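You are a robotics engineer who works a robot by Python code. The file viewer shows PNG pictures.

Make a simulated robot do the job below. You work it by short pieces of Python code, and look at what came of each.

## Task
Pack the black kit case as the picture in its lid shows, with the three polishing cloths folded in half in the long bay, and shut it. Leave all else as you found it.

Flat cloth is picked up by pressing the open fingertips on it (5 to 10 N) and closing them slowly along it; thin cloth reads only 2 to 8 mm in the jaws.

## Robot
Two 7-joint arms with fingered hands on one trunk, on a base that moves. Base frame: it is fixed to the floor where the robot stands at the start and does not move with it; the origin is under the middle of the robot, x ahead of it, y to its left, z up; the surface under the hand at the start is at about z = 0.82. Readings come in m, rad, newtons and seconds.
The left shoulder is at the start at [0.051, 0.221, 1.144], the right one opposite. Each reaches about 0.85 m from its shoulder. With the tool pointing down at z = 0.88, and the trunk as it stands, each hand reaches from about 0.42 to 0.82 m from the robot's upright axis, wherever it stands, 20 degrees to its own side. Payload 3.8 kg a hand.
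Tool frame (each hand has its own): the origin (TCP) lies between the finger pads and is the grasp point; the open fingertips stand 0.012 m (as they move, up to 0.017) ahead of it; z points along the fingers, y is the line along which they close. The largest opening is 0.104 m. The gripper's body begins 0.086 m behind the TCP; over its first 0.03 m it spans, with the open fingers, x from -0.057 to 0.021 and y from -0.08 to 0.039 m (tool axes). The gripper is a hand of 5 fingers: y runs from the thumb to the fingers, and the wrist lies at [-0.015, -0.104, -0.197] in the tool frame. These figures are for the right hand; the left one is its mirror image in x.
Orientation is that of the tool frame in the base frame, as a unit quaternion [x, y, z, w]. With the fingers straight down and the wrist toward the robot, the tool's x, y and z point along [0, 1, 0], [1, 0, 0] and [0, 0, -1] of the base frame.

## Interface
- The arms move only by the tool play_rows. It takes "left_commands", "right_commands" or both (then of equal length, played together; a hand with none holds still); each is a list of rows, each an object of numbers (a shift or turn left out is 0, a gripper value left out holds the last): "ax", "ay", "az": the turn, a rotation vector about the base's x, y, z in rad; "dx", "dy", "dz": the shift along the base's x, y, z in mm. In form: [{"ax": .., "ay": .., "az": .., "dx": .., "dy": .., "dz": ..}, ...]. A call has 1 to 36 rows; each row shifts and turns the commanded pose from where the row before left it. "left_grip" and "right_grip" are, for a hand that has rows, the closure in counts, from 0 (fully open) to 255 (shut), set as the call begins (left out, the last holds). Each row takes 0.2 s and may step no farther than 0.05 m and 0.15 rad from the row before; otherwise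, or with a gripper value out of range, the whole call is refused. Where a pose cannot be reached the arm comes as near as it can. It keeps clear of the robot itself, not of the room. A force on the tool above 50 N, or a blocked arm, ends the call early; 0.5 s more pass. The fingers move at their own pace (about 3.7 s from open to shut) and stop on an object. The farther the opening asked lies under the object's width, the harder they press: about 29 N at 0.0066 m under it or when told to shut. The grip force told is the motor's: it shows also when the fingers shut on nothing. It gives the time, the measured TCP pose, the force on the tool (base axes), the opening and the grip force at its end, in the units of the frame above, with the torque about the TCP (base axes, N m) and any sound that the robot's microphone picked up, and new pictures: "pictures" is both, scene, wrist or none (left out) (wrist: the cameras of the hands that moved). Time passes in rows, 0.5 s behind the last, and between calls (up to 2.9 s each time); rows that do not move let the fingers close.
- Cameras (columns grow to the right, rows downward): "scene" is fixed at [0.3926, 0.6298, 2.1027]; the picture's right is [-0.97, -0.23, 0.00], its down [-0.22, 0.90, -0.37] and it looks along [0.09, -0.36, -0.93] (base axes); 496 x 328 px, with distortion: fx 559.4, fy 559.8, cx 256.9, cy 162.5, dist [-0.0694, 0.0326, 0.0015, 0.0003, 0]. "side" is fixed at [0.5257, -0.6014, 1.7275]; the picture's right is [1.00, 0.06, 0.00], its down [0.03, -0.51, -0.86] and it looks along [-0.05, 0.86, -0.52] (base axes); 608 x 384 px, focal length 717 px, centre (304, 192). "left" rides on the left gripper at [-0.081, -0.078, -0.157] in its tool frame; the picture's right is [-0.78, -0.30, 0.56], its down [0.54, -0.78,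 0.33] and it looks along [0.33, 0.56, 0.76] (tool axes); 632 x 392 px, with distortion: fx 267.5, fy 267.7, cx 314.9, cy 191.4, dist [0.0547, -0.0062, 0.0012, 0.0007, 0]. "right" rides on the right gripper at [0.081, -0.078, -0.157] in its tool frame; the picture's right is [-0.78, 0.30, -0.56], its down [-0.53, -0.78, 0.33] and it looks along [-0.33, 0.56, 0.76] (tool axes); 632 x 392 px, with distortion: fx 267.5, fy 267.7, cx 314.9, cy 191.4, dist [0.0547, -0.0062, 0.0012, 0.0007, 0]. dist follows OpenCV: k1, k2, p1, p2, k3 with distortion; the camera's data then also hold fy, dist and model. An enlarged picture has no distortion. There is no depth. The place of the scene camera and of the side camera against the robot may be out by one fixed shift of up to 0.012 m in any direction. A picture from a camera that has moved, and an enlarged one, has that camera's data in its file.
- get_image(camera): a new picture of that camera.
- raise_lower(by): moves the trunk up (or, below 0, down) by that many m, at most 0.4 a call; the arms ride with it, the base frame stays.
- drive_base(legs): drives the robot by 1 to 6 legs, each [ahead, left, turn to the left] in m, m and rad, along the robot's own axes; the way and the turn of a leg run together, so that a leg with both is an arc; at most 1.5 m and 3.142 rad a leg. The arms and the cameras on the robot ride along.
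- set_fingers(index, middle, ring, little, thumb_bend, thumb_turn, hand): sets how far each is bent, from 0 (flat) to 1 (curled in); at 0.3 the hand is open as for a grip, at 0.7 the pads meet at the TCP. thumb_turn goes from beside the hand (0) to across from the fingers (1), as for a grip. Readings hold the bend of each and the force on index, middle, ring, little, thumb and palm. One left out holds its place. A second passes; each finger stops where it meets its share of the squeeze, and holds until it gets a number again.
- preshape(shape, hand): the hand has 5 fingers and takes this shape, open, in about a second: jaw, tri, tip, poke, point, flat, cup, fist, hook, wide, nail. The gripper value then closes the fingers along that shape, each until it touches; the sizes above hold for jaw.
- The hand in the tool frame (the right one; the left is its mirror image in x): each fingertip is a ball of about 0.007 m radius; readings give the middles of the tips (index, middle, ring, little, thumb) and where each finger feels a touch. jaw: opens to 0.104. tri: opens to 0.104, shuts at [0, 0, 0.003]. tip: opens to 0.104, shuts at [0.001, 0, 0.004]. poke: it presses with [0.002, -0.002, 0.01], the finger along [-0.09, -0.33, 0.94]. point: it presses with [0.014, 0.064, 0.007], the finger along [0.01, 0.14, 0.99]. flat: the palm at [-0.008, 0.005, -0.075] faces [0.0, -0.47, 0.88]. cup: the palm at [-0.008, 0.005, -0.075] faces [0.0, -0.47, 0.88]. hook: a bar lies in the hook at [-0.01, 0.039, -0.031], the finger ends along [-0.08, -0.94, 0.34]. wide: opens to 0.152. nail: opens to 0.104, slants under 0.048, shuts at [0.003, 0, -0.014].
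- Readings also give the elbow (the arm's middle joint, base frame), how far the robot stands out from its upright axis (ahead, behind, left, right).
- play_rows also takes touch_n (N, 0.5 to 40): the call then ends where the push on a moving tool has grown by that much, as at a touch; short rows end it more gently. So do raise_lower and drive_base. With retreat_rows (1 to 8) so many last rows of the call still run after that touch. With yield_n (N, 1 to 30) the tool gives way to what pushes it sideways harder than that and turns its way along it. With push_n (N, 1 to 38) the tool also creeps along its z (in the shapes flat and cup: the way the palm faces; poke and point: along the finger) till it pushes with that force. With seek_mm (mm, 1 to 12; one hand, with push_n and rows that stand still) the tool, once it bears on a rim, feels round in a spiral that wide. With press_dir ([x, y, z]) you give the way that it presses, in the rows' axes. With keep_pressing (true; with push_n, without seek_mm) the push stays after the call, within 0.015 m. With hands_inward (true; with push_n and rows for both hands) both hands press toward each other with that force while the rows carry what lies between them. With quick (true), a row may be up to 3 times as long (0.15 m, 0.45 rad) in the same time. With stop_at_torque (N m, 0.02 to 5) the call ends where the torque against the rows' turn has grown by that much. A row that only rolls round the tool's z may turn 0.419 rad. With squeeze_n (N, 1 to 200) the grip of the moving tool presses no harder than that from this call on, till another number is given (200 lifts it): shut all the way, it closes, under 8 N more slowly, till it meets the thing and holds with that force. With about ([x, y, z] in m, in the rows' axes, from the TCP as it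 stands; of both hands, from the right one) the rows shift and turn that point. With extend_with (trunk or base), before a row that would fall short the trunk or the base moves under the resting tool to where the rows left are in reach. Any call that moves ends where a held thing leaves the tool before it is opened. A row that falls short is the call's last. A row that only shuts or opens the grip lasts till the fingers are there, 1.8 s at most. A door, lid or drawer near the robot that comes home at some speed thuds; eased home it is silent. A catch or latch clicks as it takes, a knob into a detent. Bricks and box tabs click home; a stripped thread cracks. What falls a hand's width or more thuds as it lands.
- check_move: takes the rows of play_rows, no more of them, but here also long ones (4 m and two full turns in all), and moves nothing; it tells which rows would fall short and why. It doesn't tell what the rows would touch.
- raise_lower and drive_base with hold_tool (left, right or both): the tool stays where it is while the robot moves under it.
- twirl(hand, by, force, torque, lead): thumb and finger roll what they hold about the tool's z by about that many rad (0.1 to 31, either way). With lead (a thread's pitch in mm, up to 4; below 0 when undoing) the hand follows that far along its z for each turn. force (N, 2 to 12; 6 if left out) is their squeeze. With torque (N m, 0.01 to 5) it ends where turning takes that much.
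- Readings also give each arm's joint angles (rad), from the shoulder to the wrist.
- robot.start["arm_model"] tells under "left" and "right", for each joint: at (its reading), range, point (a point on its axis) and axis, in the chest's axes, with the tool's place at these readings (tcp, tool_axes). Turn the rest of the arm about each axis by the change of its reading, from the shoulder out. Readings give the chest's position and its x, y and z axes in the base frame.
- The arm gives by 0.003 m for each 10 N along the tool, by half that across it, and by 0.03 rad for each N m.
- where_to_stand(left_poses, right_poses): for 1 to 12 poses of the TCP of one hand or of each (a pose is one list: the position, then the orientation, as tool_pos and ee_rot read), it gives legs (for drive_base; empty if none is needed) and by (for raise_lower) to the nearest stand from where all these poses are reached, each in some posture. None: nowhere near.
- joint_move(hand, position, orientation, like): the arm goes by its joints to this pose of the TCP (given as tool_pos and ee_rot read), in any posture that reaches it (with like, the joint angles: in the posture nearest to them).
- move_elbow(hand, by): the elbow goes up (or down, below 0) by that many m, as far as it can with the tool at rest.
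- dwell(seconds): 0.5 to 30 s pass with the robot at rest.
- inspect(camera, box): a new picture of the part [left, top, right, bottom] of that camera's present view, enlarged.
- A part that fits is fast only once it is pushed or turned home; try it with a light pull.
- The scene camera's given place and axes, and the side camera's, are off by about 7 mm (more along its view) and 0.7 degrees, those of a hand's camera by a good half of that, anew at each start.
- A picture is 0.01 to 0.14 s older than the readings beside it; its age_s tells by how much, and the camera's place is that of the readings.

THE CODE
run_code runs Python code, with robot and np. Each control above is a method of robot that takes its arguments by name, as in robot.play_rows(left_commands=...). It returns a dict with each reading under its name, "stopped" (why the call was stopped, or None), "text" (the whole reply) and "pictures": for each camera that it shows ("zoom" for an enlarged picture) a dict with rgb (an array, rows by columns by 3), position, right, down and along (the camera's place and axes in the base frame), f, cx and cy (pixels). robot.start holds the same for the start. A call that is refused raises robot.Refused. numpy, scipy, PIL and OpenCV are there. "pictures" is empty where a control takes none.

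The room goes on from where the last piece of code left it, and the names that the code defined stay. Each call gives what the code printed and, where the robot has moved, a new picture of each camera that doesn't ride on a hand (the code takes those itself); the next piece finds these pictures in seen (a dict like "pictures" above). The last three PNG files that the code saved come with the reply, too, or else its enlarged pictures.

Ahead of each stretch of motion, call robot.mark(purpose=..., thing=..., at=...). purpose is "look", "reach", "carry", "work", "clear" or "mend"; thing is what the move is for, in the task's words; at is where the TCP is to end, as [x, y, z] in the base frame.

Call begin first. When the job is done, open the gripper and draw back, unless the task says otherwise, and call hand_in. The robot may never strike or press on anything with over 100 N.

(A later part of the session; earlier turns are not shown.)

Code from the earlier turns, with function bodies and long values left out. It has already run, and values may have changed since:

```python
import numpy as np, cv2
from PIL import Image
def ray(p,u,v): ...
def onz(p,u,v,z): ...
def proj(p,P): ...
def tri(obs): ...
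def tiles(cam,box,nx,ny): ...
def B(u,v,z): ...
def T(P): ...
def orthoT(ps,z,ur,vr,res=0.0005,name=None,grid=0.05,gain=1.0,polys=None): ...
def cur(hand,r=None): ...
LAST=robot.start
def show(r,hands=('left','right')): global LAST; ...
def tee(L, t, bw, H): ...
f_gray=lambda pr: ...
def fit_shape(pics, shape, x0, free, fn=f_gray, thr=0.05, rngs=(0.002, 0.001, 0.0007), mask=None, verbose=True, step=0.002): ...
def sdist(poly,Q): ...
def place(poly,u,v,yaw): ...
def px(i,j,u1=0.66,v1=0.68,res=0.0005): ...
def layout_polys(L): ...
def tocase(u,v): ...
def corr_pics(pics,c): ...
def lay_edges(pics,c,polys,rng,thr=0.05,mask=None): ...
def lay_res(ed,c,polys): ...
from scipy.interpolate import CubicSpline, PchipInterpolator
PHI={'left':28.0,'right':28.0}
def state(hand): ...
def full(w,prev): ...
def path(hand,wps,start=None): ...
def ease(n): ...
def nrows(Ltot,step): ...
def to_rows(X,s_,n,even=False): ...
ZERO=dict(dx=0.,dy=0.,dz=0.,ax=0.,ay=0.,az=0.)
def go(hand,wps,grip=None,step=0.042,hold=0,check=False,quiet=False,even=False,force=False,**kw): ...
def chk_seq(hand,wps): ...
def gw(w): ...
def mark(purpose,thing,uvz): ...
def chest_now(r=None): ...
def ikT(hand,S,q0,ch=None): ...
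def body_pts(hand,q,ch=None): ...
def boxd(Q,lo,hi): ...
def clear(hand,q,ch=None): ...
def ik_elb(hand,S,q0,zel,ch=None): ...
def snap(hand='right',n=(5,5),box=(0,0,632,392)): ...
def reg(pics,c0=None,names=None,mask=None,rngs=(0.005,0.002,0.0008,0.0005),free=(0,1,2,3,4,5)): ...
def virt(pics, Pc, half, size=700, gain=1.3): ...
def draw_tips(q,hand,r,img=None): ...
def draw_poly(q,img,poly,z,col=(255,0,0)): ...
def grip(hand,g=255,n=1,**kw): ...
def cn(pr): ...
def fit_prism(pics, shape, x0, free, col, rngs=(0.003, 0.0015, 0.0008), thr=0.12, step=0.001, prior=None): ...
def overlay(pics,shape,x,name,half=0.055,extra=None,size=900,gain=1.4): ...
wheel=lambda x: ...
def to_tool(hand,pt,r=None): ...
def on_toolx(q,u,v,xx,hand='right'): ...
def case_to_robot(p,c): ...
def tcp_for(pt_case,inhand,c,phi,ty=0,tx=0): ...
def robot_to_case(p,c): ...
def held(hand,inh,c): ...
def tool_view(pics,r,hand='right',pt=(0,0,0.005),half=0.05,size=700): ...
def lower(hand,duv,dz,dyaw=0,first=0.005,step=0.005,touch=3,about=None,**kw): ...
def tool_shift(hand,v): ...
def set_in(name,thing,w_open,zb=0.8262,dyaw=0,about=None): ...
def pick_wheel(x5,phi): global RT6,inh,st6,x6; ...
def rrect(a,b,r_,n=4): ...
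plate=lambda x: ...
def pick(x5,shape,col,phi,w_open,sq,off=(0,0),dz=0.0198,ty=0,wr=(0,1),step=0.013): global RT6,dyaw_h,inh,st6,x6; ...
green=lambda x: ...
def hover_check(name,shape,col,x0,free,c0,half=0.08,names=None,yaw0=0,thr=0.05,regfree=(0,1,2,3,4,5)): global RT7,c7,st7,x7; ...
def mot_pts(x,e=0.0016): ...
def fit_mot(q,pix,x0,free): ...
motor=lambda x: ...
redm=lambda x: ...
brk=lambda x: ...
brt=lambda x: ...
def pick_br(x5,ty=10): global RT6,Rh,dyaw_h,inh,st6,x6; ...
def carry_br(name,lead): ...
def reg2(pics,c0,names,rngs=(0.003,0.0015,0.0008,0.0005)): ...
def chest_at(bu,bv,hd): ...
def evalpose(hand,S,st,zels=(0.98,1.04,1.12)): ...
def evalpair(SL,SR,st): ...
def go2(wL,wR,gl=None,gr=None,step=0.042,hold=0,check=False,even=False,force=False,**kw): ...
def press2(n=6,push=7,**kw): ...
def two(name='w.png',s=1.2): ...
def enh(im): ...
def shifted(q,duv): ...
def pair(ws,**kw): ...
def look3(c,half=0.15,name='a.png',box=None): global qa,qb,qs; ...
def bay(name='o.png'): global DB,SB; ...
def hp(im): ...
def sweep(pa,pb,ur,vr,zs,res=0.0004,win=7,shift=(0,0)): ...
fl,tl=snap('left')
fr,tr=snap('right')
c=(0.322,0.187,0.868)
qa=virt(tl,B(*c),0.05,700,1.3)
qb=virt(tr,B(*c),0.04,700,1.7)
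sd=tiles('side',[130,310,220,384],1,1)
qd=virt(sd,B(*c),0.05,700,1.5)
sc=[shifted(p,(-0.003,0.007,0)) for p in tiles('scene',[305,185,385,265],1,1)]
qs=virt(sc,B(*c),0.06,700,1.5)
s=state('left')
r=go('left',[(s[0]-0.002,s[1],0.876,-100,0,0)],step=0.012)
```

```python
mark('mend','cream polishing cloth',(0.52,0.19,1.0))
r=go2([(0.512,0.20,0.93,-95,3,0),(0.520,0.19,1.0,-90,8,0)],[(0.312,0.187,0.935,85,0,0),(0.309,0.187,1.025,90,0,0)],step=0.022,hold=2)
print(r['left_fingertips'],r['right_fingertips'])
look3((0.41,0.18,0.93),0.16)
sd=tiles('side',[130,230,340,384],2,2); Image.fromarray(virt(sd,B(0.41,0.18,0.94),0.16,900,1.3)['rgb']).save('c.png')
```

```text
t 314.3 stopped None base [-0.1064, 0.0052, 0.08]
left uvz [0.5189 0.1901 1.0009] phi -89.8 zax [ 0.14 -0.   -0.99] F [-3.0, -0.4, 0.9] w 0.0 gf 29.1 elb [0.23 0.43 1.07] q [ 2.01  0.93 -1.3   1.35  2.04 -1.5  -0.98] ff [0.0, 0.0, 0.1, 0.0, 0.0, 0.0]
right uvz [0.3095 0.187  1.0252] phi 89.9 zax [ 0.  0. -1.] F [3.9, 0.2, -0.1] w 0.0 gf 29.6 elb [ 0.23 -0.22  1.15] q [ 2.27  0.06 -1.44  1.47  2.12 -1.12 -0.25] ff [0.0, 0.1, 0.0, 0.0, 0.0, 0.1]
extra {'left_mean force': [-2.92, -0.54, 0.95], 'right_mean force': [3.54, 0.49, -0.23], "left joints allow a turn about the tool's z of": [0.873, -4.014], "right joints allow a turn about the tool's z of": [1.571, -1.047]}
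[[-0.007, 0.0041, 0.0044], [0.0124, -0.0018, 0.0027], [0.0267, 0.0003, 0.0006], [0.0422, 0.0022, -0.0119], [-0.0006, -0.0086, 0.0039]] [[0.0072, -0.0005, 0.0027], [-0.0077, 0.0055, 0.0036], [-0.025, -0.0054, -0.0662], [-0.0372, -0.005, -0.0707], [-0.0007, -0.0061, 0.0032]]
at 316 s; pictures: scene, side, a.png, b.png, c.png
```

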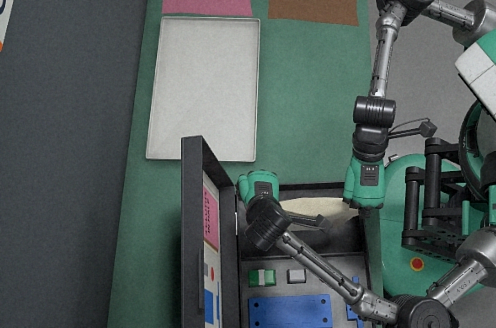

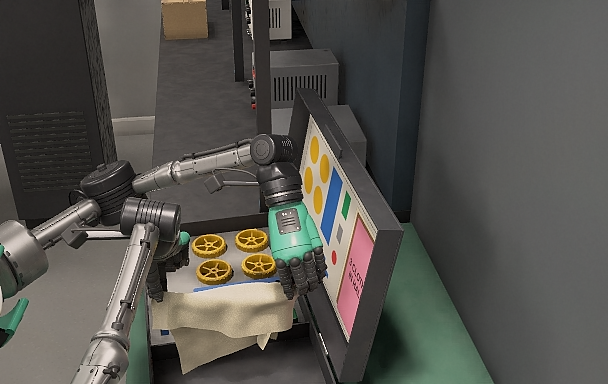

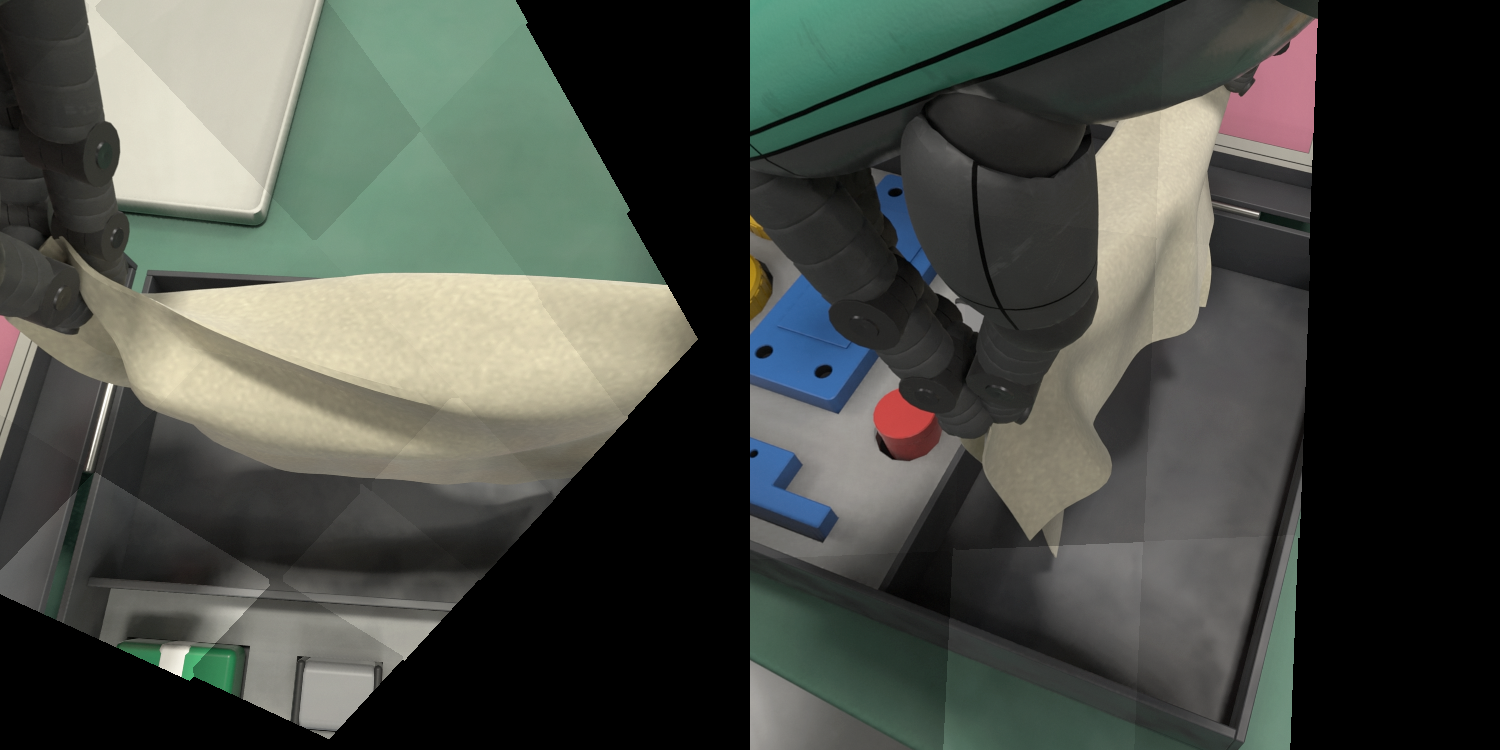

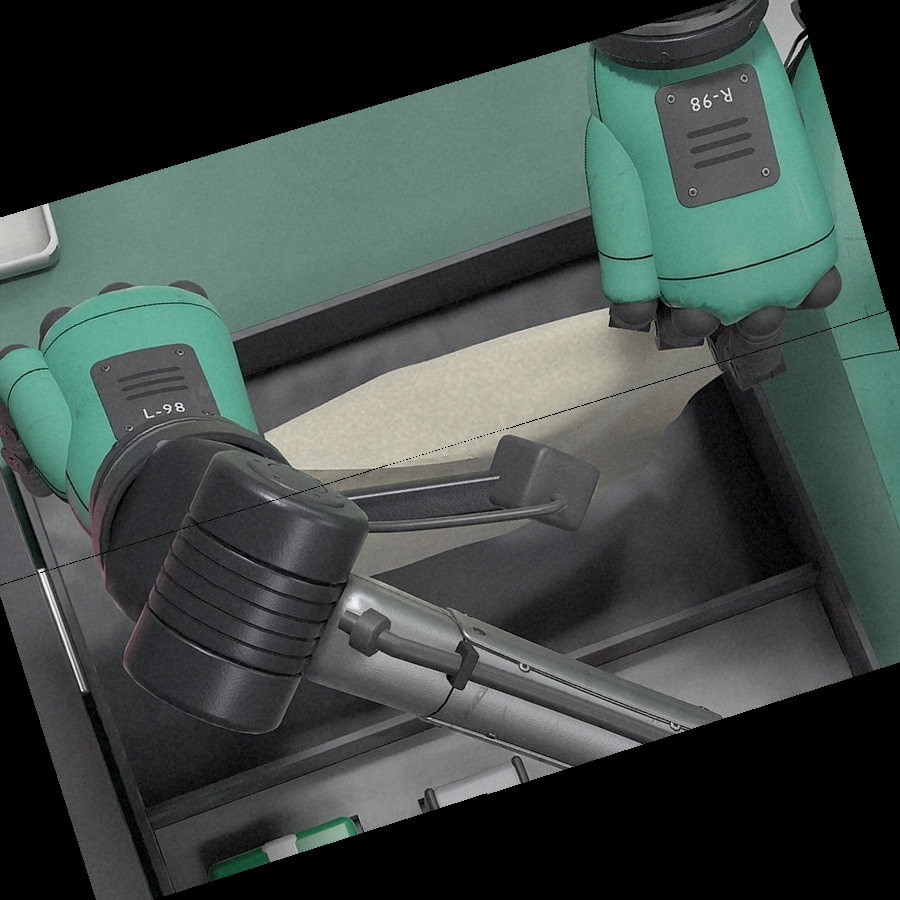

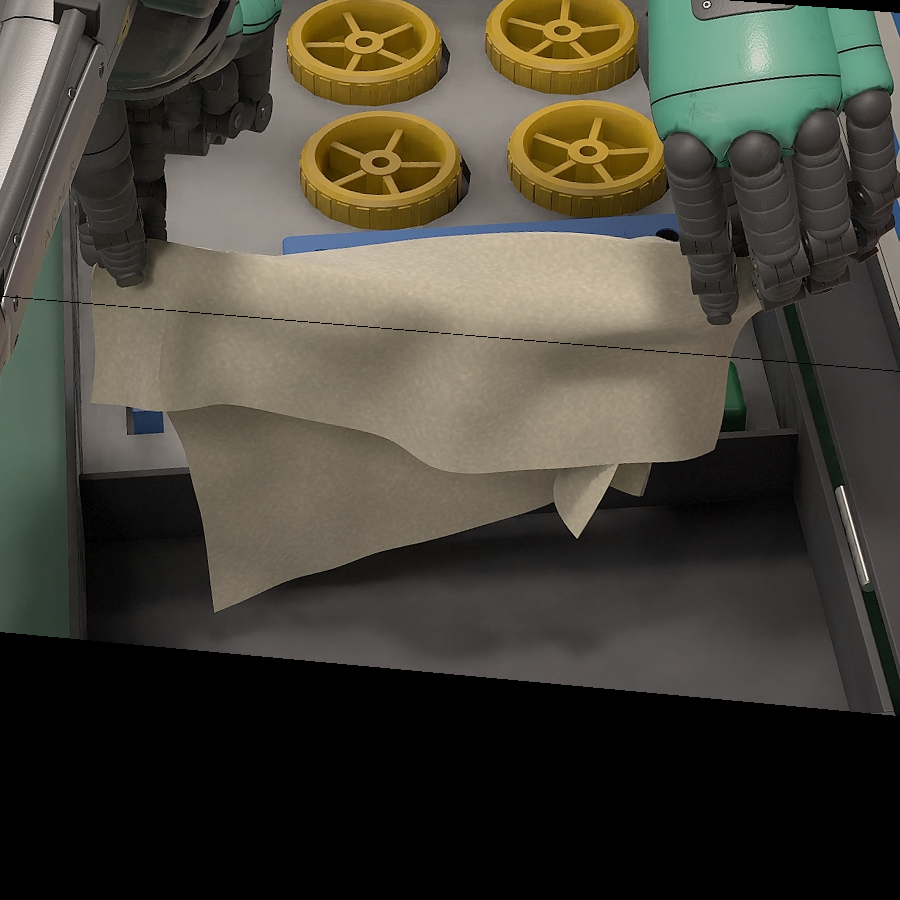

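```python
r=go2([(0.517,0.19,1.0,-90,38,0)],[(0.316,0.187,1.045,90,0,0)],step=0.022,hold=2)
print(r['left_fingertips'],r['right_fingertips'])
def side(c=(0.41,0.18,0.95),half=0.16,name='c.png'):
    global qd
    p0=robot.get_image(camera='side')['pictures']['side']
    uv=proj(p0,B(*c))[0]; h=int(half/1.0*717)+12
    bx=[int(max(0,uv[0]-h)),int(max(0,uv[1]-h)),int(min(608,uv[0]+h)),int(min(384,uv[1]+h))]
    qd=virt(tiles('side',bx,2,2),B(*c),half,900,1.3); Image.fromarray(qd['rgb']).save(name)
look3((0.43,0.18,0.94),0.15); side()
```

```text
t 318.1 stopped None base [-0.1064, 0.0051, 0.08]
left uvz [0.5169 0.1895 1.0001] phi -90.1 zax [ 0.61 -0.   -0.79] F [-3.9, -0.4, 1.7] w 0.0 gf 28.5 elb [0.17 0.49 1.05] q [ 1.92  1.24 -1.26  1.86  1.81 -1.04 -1.04] ff [0.0, 0.1, 0.0, 0.0, 0.0, 0.0]
right uvz [0.3173 0.1872 1.045 ] phi 90.0 zax [-0.01  0.   -1.  ] F [4.5, 0.5, -1.3] w 0.0 gf 28.8 elb [ 0.22 -0.22  1.16] q [ 2.28  0.03 -1.41  1.38  2.14 -1.18 -0.28] ff [0.0, 0.1, 0.0, 0.1, 0.0, 0.1]
extra {'left_mean force': [-3.98, -0.48, 1.67], 'right_mean force': [4.43, 0.46, -1.38], "left joints allow a turn about the tool's z of": [2.443, -0.698], "right joints allow a turn about the tool's z of": [1.571, -0.873]}
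[[-0.0066, 0.0037, 0.005], [0.0124, -0.0018, 0.0027], [0.0267, 0.0003, 0.0006], [0.0422, 0.0022, -0.0119], [-0.0007, -0.0071, 0.0042]] [[0.0072, -0.0005, 0.0027], [-0.0077, 0.0055, 0.0036], [-0.025, -0.0054, -0.0662], [-0.0372, -0.005, -0.0707], [-0.0007, -0.0061, 0.0032]]
at 318 s; pictures: scene, side, a.png, b.png, c.png
```

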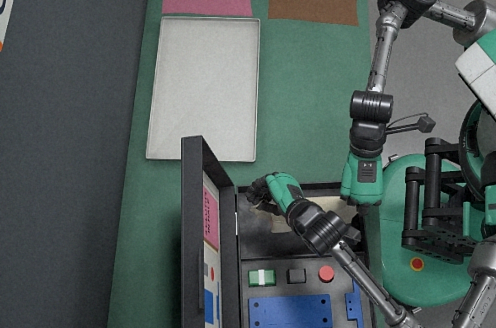

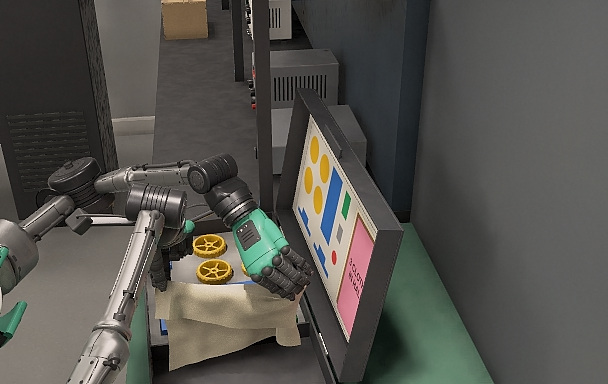

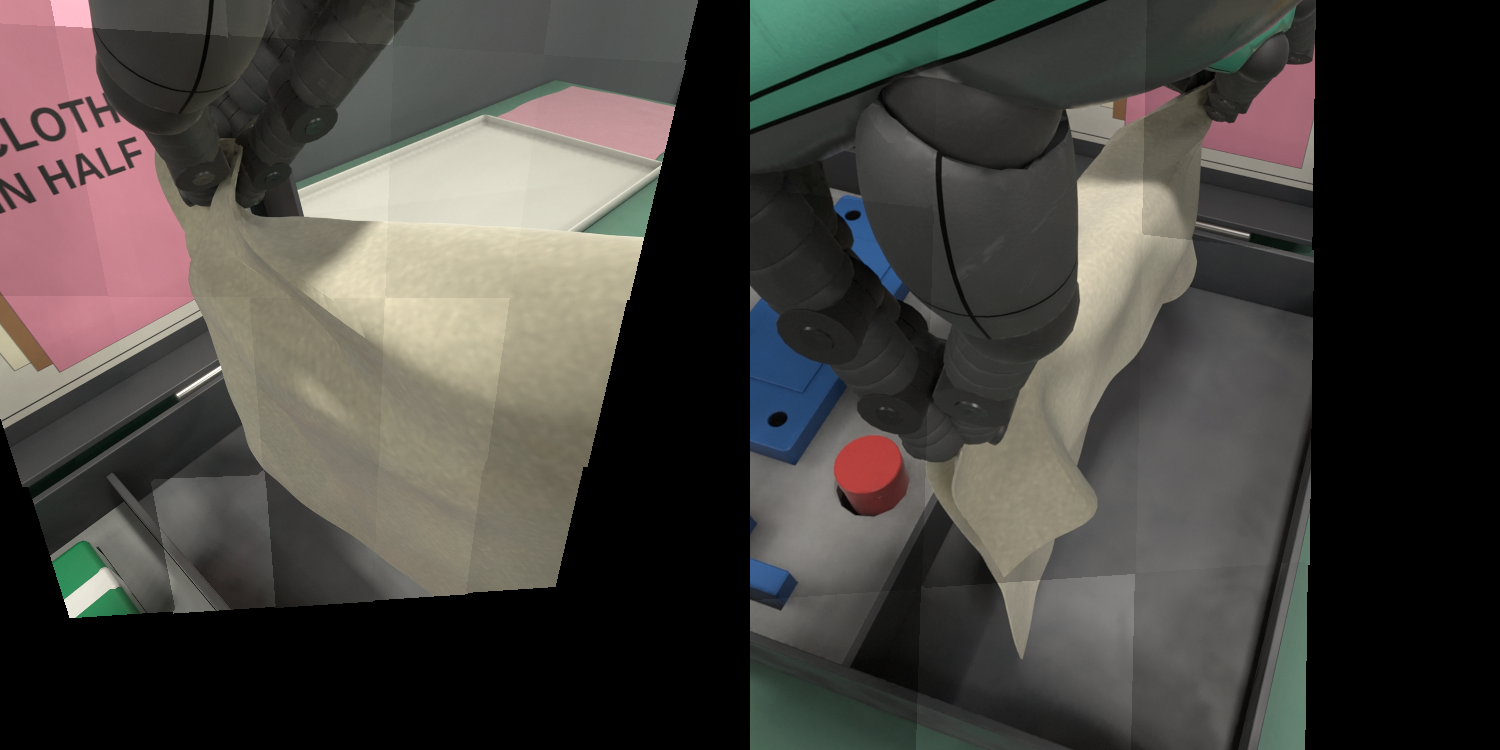

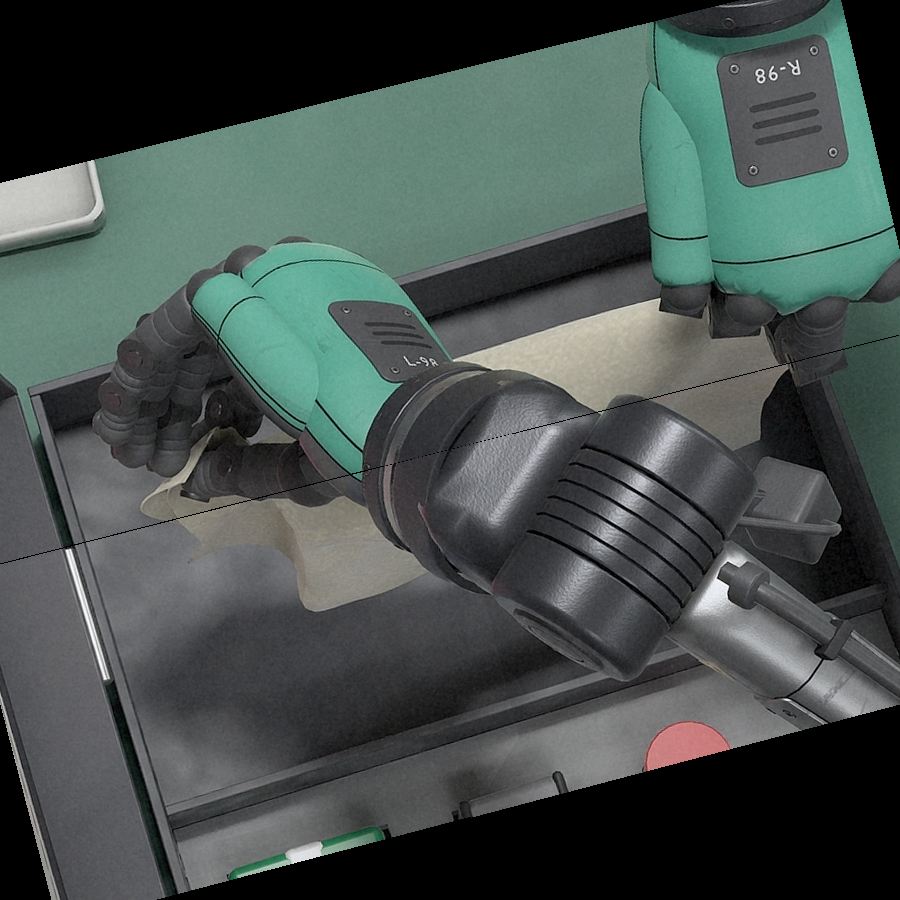

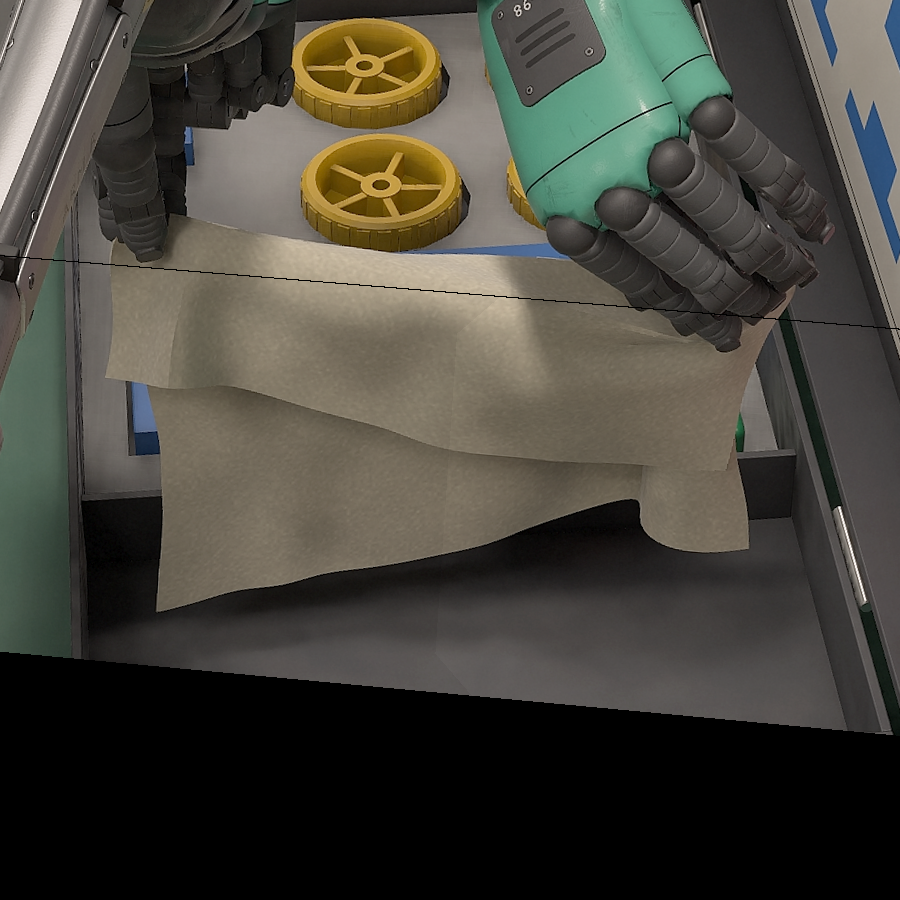

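```python
mark('mend','cream polishing cloth',(0.50,0.138,0.97))
r=go2([(0.499,0.140,0.972,-87,38,0)],[(0.312,0.122,1.04,93,0,0)],step=0.018,hold=3)
print(r['left_fingertips'],r['right_fingertips'])
look3((0.42,0.13,0.92),0.16); side((0.41,0.13,0.94))
```

```text
t 320.1 stopped None base [-0.1064, 0.0052, 0.08]
left uvz [0.499  0.1405 0.9711] phi -86.9 zax [ 0.62  0.03 -0.79] F [-2.5, -0.4, 1.6] w 0.0 gf 28.9 elb [0.18 0.48 1.05] q [ 1.93  1.2  -1.34  2.01  1.6  -0.94 -0.76] ff [0.0, 0.0, 0.0, 0.0, 0.0, 0.1]
right uvz [0.3108 0.1221 1.04  ] phi 93.1 zax [ 0. -0. -1.] F [3.9, 0.5, -1.2] w 0.0 gf 28.9 elb [ 0.22 -0.28  1.14] q [ 2.23  0.24 -1.38  1.58  2.15 -1.22 -0.34] ff [0.0, 0.0, 0.0, 0.0, 0.0, 0.0]
extra {'left_mean force': [-2.28, -0.46, 1.6], 'right_mean force': [3.37, 0.43, -1.06], "left joints allow a turn about the tool's z of": [2.443, -0.698], "right joints allow a turn about the tool's z of": [2.269, -1.222]}
[[-0.0066, 0.0037, 0.005], [0.0124, -0.0018, 0.0027], [0.0267, 0.0003, 0.0006], [0.0422, 0.0022, -0.0119], [-0.0007, -0.0071, 0.0042]] [[0.0072, -0.0005, 0.0027], [-0.0077, 0.0055, 0.0036], [-0.025, -0.0054, -0.0662], [-0.0372, -0.005, -0.0707], [-0.0007, -0.0061, 0.0032]]
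at 320 s; pictures: scene, side, a.png, b.png, c.png
```

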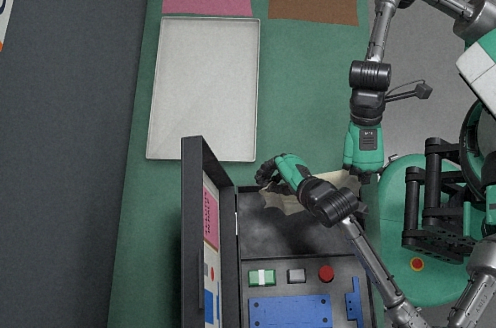

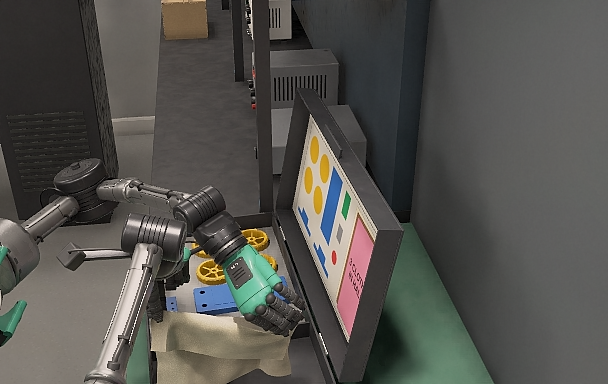

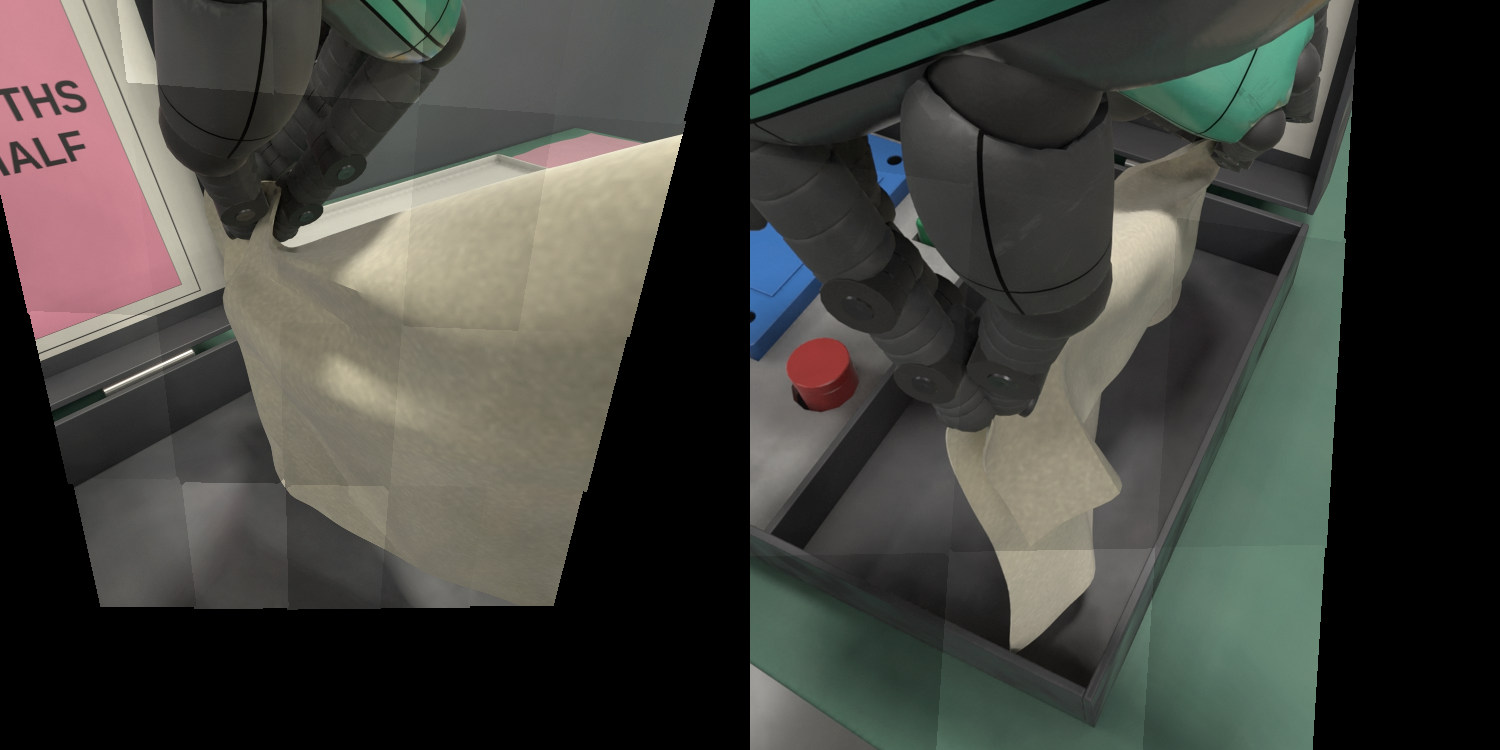

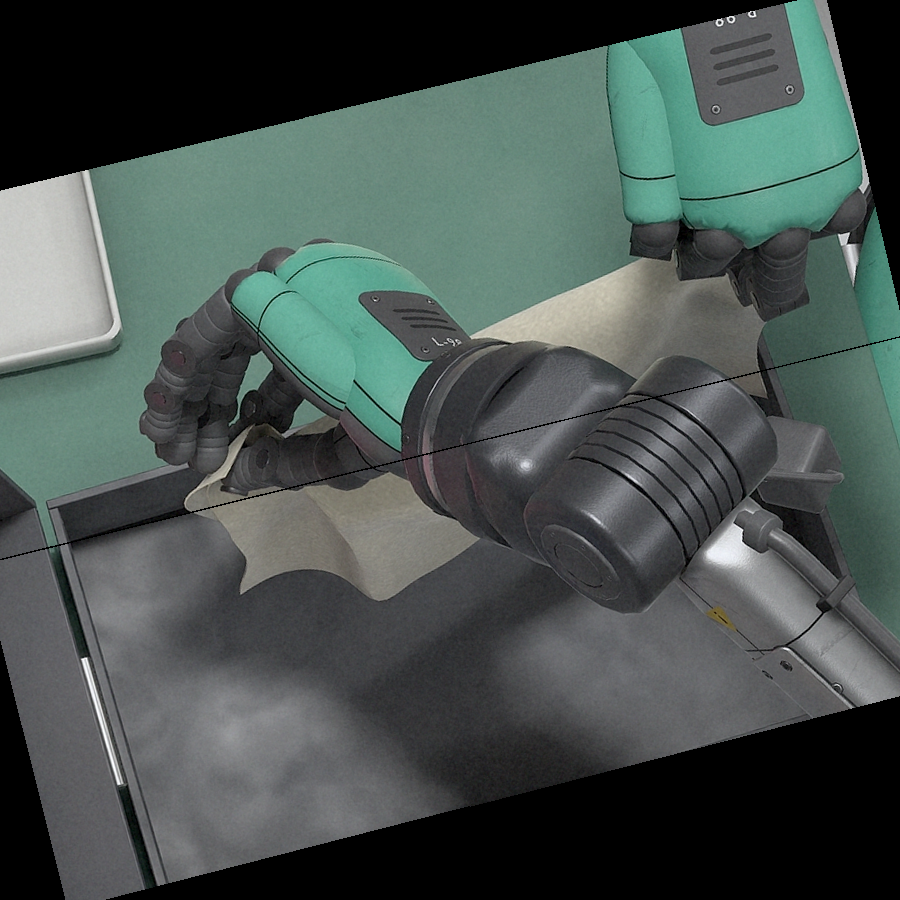

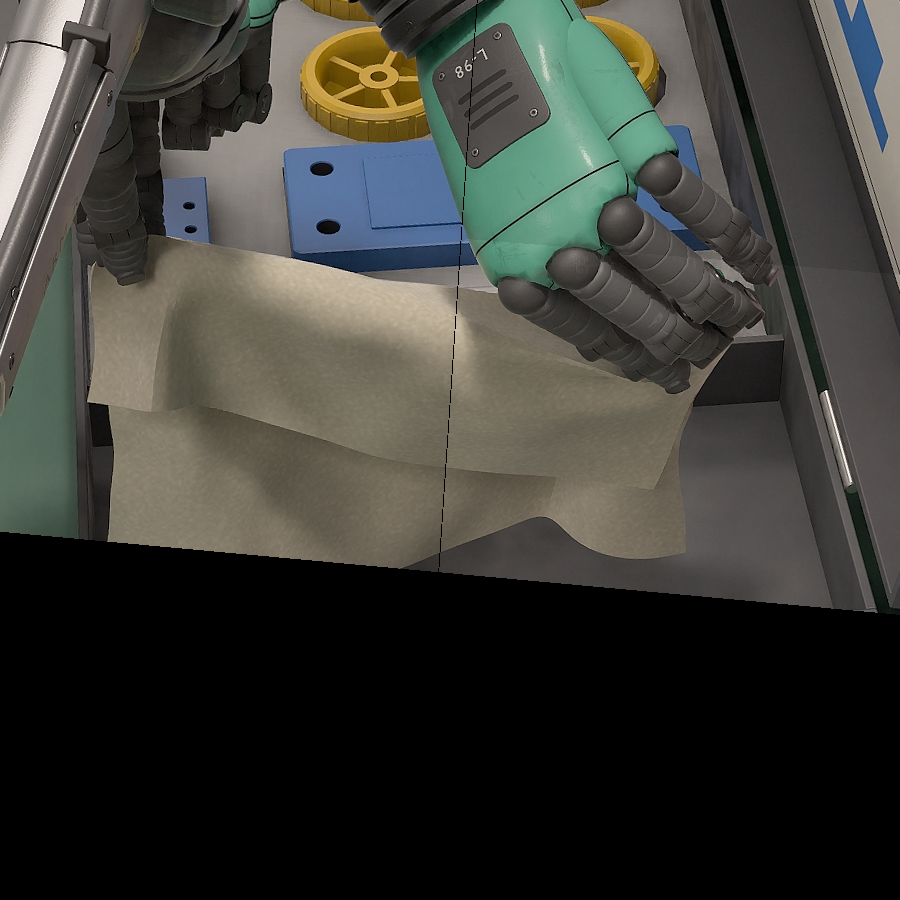

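```python
qs2=shifted(qs,(-0.003,0.007,0))
for n,o in dict(farbot=[(qd,686,551),(qs2,241,594)],bulgeL=[(qd,543,516),(qs2,380,599)],bulgeR=[(qd,630,558),(qs2,305,569)],neartop=[(qd,88,402),(qb,283,543)],nb=[(qd,155,411),(qb,371,490)]).items():
    X,e=tri(o); print(n,T(X).round(3),e)
for z in (0.83,0.845,0.86): print('nearbot',z,T(onz(qb,263,651,z)).round(3),T(onz(qb,343,580,z)).round(3))
for v in (0.11,0.125,0.14):
    o,d=ray(qd,654,489); o=T(o); d=T(d); print('fartop',(o+d*(v-o[1])/d[1]).round(3))
P,R=cur('left'); print(proj(qd,P+R@np.array([-0.0066,0.0037,0.005]))[0])
P,R=cur('right'); print(proj(qd,P+R@np.array([-0.0007,-0.0061,0.0032]))[0])
SA=[shifted(p,(-0.003,0.007,0)) for p in tiles('scene',[200,150,400,328],3,3)]
orthoT(SA,0.872,(0.24,0.62),(0.05,0.42),0.0005,'o.png',gain=1.4)
```

```text
farbot [0.503 0.156 0.86 ] [0.0026, 0.0026]
bulgeL [0.45  0.172 0.864] [0.0033, 0.0033]
bulgeR [0.479 0.152 0.861] [0.0001, 0.0001]
neartop [0.29  0.098 0.998] [0.0032, 0.0032]
nb [0.313 0.084 1.006] [0.0021, 0.0021]
nearbot 0.83 [0.296 0.132 0.83 ] [0.342 0.116 0.83 ]
nearbot 0.845 [0.293 0.128 0.845] [0.338 0.113 0.845]
nearbot 0.86 [0.291 0.124 0.86 ] [0.333 0.11  0.86 ]
fartop [0.481 0.11  0.938]
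fartop [0.483 0.125 0.924]
fartop [0.485 0.14  0.909]
[696.57327781 385.1833986 ]
[154.54888405 272.4356977 ]
at 320 s; pictures: o.png
```

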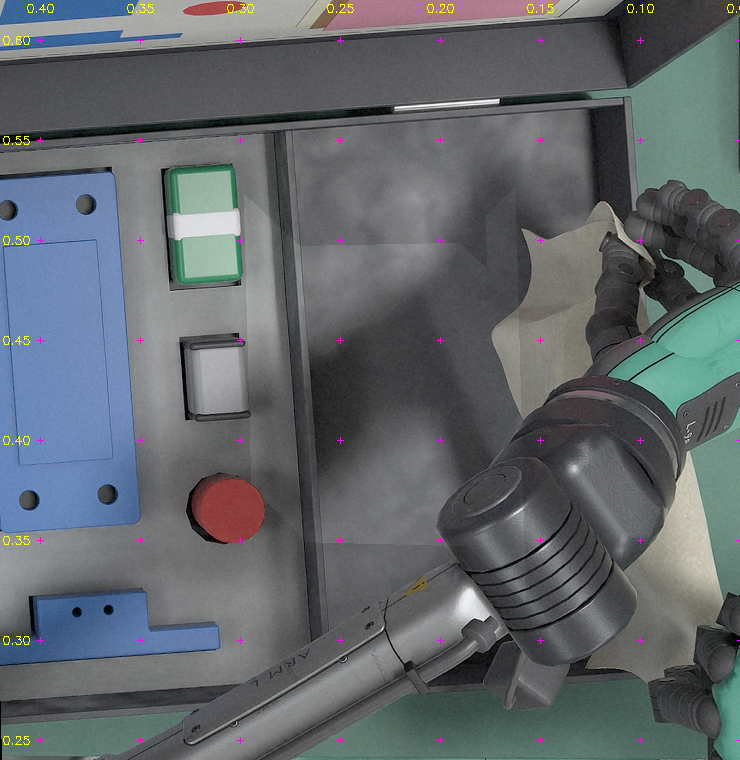

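```python
print(state('left').round(3),state('right').round(3))
mark('mend','cream polishing cloth',(0.507,0.195,0.912))
wL=[(0.502,0.108,0.955,-87,38,0),(0.501,0.118,0.932,-87,38,0),(0.503,0.155,0.922,-87,38,0),(0.507,0.195,0.912,-87,36,0)]
wR=[(0.316,0.109,1.02,93,0,0),(0.317,0.115,1.003,93,0,0),(0.316,0.158,0.985,93,0,0),(0.316,0.203,0.96,93,0,0)]
def go2s(wL,wR,step=0.02,hold=0,gl=None,gr=None,check=False,**kw):
    # both hands share one parameter, so that their waypoints are passed together
    SL=[state('left')]; SR=[state('right')]
    for a,b in zip(wL,wR): SL.append(full(a,SL[-1])); SR.append(full(b,SR[-1]))
    S=np.hstack([np.array(SL),np.array(SR)])
    def seglen(d): return np.max([np.linalg.norm(d[:,0:3],axis=1),np.linalg.norm(d[:,6:9],axis=1),np.radians(np.linalg.norm(d[:,3:6],axis=1))/3,np.radians(np.linalg.norm(d[:,9:12],axis=1))/3],axis=0)+1e-9
    t=np.r_[0,np.cumsum(seglen(np.diff(S,axis=0))+1e-6)]
    f=PchipInterpolator(t,S,axis=0) if len(S)>2 else (lambda x: S[0]+np.outer(x,S[1]-S[0])/t[-1])
    X=f(np.linspace(0,t[-1],400)); s_=np.r_[0,np.cumsum(seglen(np.diff(X,axis=0)))]
    n=nrows(s_[-1],step); rl=to_rows(X[:,:6],s_,n)+[ZERO]*hold; rr=to_rows(X[:,6:],s_,n)+[ZERO]*hold
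    dist=np.linalg.norm(X[:,:3]-X[:,6:9],axis=1)
    ck=[l for l in robot.check_move(left_commands=rl,right_commands=rr)['text'].split('\n') if 'fingertips' not in l]
    print('rows',len(rl),'spacing %.4f..%.4f'%(dist.min(),dist.max()))
    if check or not any('every row' in l for l in ck):
        print('CHECK',ck)
        if not check: raise RuntimeError('not in reach')
        return
    a=dict(left_commands=rl,right_commands=rr)
    if gl is not None: a['left_grip']=int(gl)
    if gr is not None: a['right_grip']=int(gr)
    r=robot.play_rows(**a,**kw); PHI['left']=X[-1,3]; PHI['right']=X[-1,9]; show(r); return r
r=go2s(wL,wR,step=0.016,hold=1)
look3((0.42,0.16,0.87),0.16); side((0.41,0.17,0.92))
```

```text
[  0.499   0.141   0.971 -86.738  38.239  -0.185] [ 0.311  0.122  1.04  93.061 -0.114  0.015]
rows 13 spacing 0.1969..0.2013
t 323.3 stopped None base [-0.1064, 0.0051, 0.08]
left uvz [0.5072 0.1955 0.9117] phi -87.2 zax [ 0.59  0.03 -0.81] F [-1.1, 0.0, 0.6] w 0.0 gf 29.1 elb [0.15 0.5  1.03] q [ 1.79  1.34 -1.35  1.98  1.7  -0.85 -1.  ] ff [0.1, 0.0, 0.0, 0.0, 0.0, 0.0]
right uvz [0.316  0.2032 0.9603] phi 93.1 zax [ 0. -0. -1.] F [1.3, -0.2, 0.1] w 0.0 gf 28.9 elb [ 0.24 -0.21  1.12] q [ 2.15  0.01 -1.5   1.47  2.04 -1.05 -0.31] ff [0.1, 0.0, 0.0, 0.0, 0.0, 0.1]
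extra {"left joints allow a turn about the tool's z of": [2.618, -0.349], "right joints allow a turn about the tool's z of": [1.571, -1.047]}
at 323 s; pictures: scene, side, a.png, b.png, c.png
```

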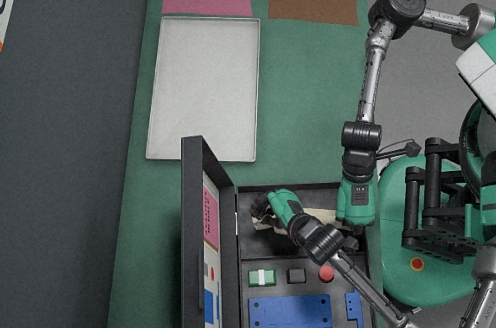

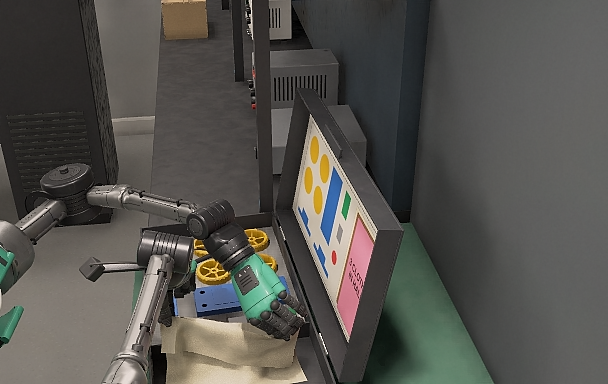

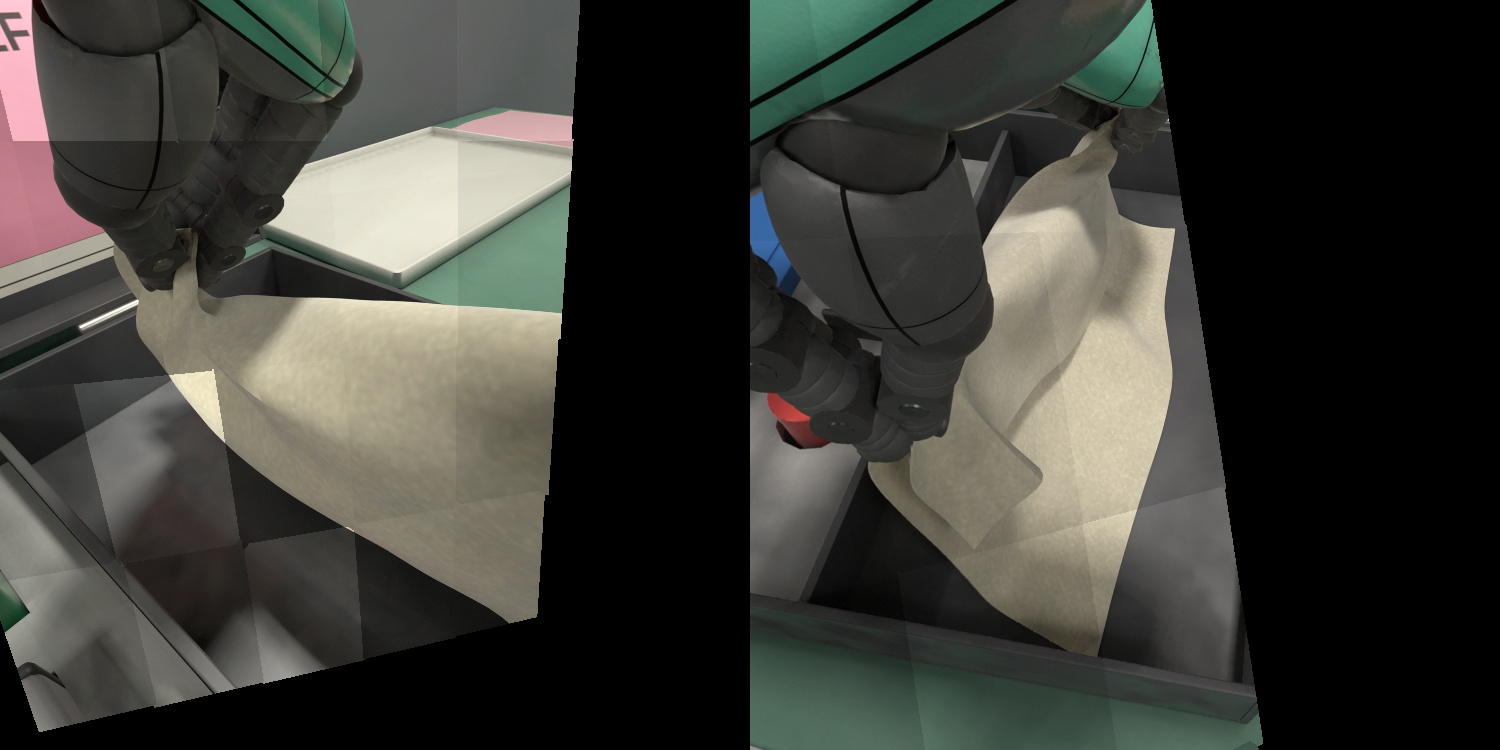

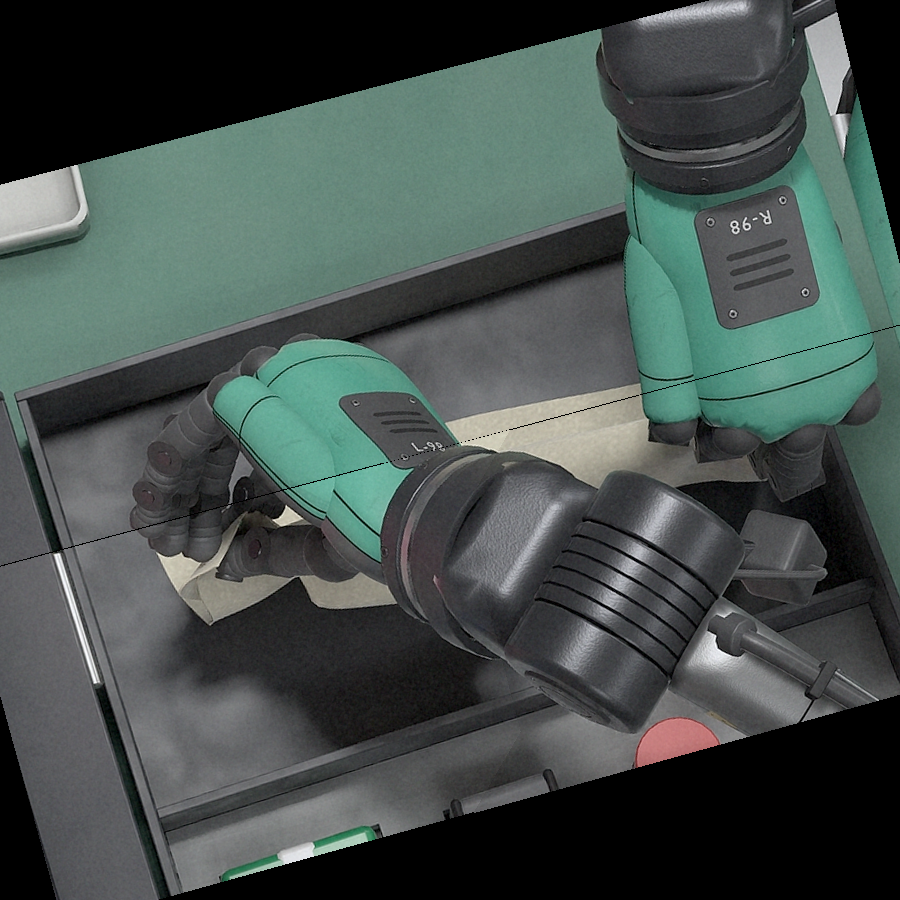

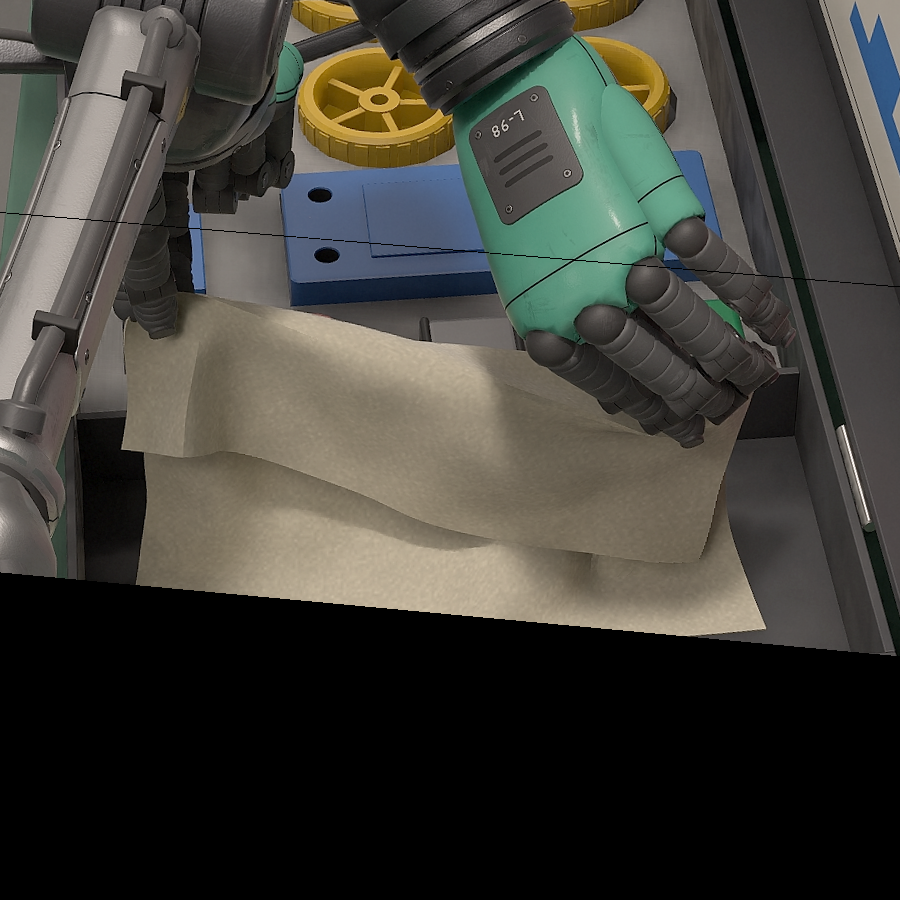

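```python
for p in [(424,229),(415,305),(422,375),(385,520),(348,657)]:
    print([T(onz(qb,*p,z)).round(3) for z in (0.827,0.835)])
print('side far',[T(onz(qd,765,628,z)).round(3) for z in (0.827,0.835)])
X,e=tri([(qd,765,628),(qb,424,229)]); print(T(X).round(3),e)
X,e=tri([(qd,122,449),(qb,225,548)]); print('neartop',T(X).round(3),e)
X,e=tri([(qd,184,457),(qb,292,478)]); print('nb',T(X).round(3),e)
X,e=tri([(qd,700,560),(qb,356,262)]); print('fartop?',T(X).round(3),e)
fr,tr=snap('right')
orthoT(tr,0.827,(0.26,0.60),(0.08,0.30),0.00035,'b.png',gain=1.2,grid=0.02)
```

```text
[array([0.535, 0.163, 0.827]), array([0.526, 0.162, 0.835])]
[array([0.477, 0.157, 0.827]), array([0.471, 0.156, 0.835])]
[array([0.434, 0.144, 0.827]), array([0.428, 0.143, 0.835])]
[array([0.354, 0.145, 0.827]), array([0.351, 0.144, 0.835])]
[array([0.296, 0.146, 0.827]), array([0.294, 0.145, 0.835])]
side far [array([0.528, 0.169, 0.827]), array([0.527, 0.161, 0.835])]
[0.527 0.162 0.834] [0.0, 0.0]
neartop [0.296 0.179 0.917] [0.0034, 0.0034]
nb [0.318 0.165 0.926] [0.003, 0.003]
fartop? [0.503 0.198 0.829] [0.0047, 0.0047]
at 323 s; pictures: b.png
```

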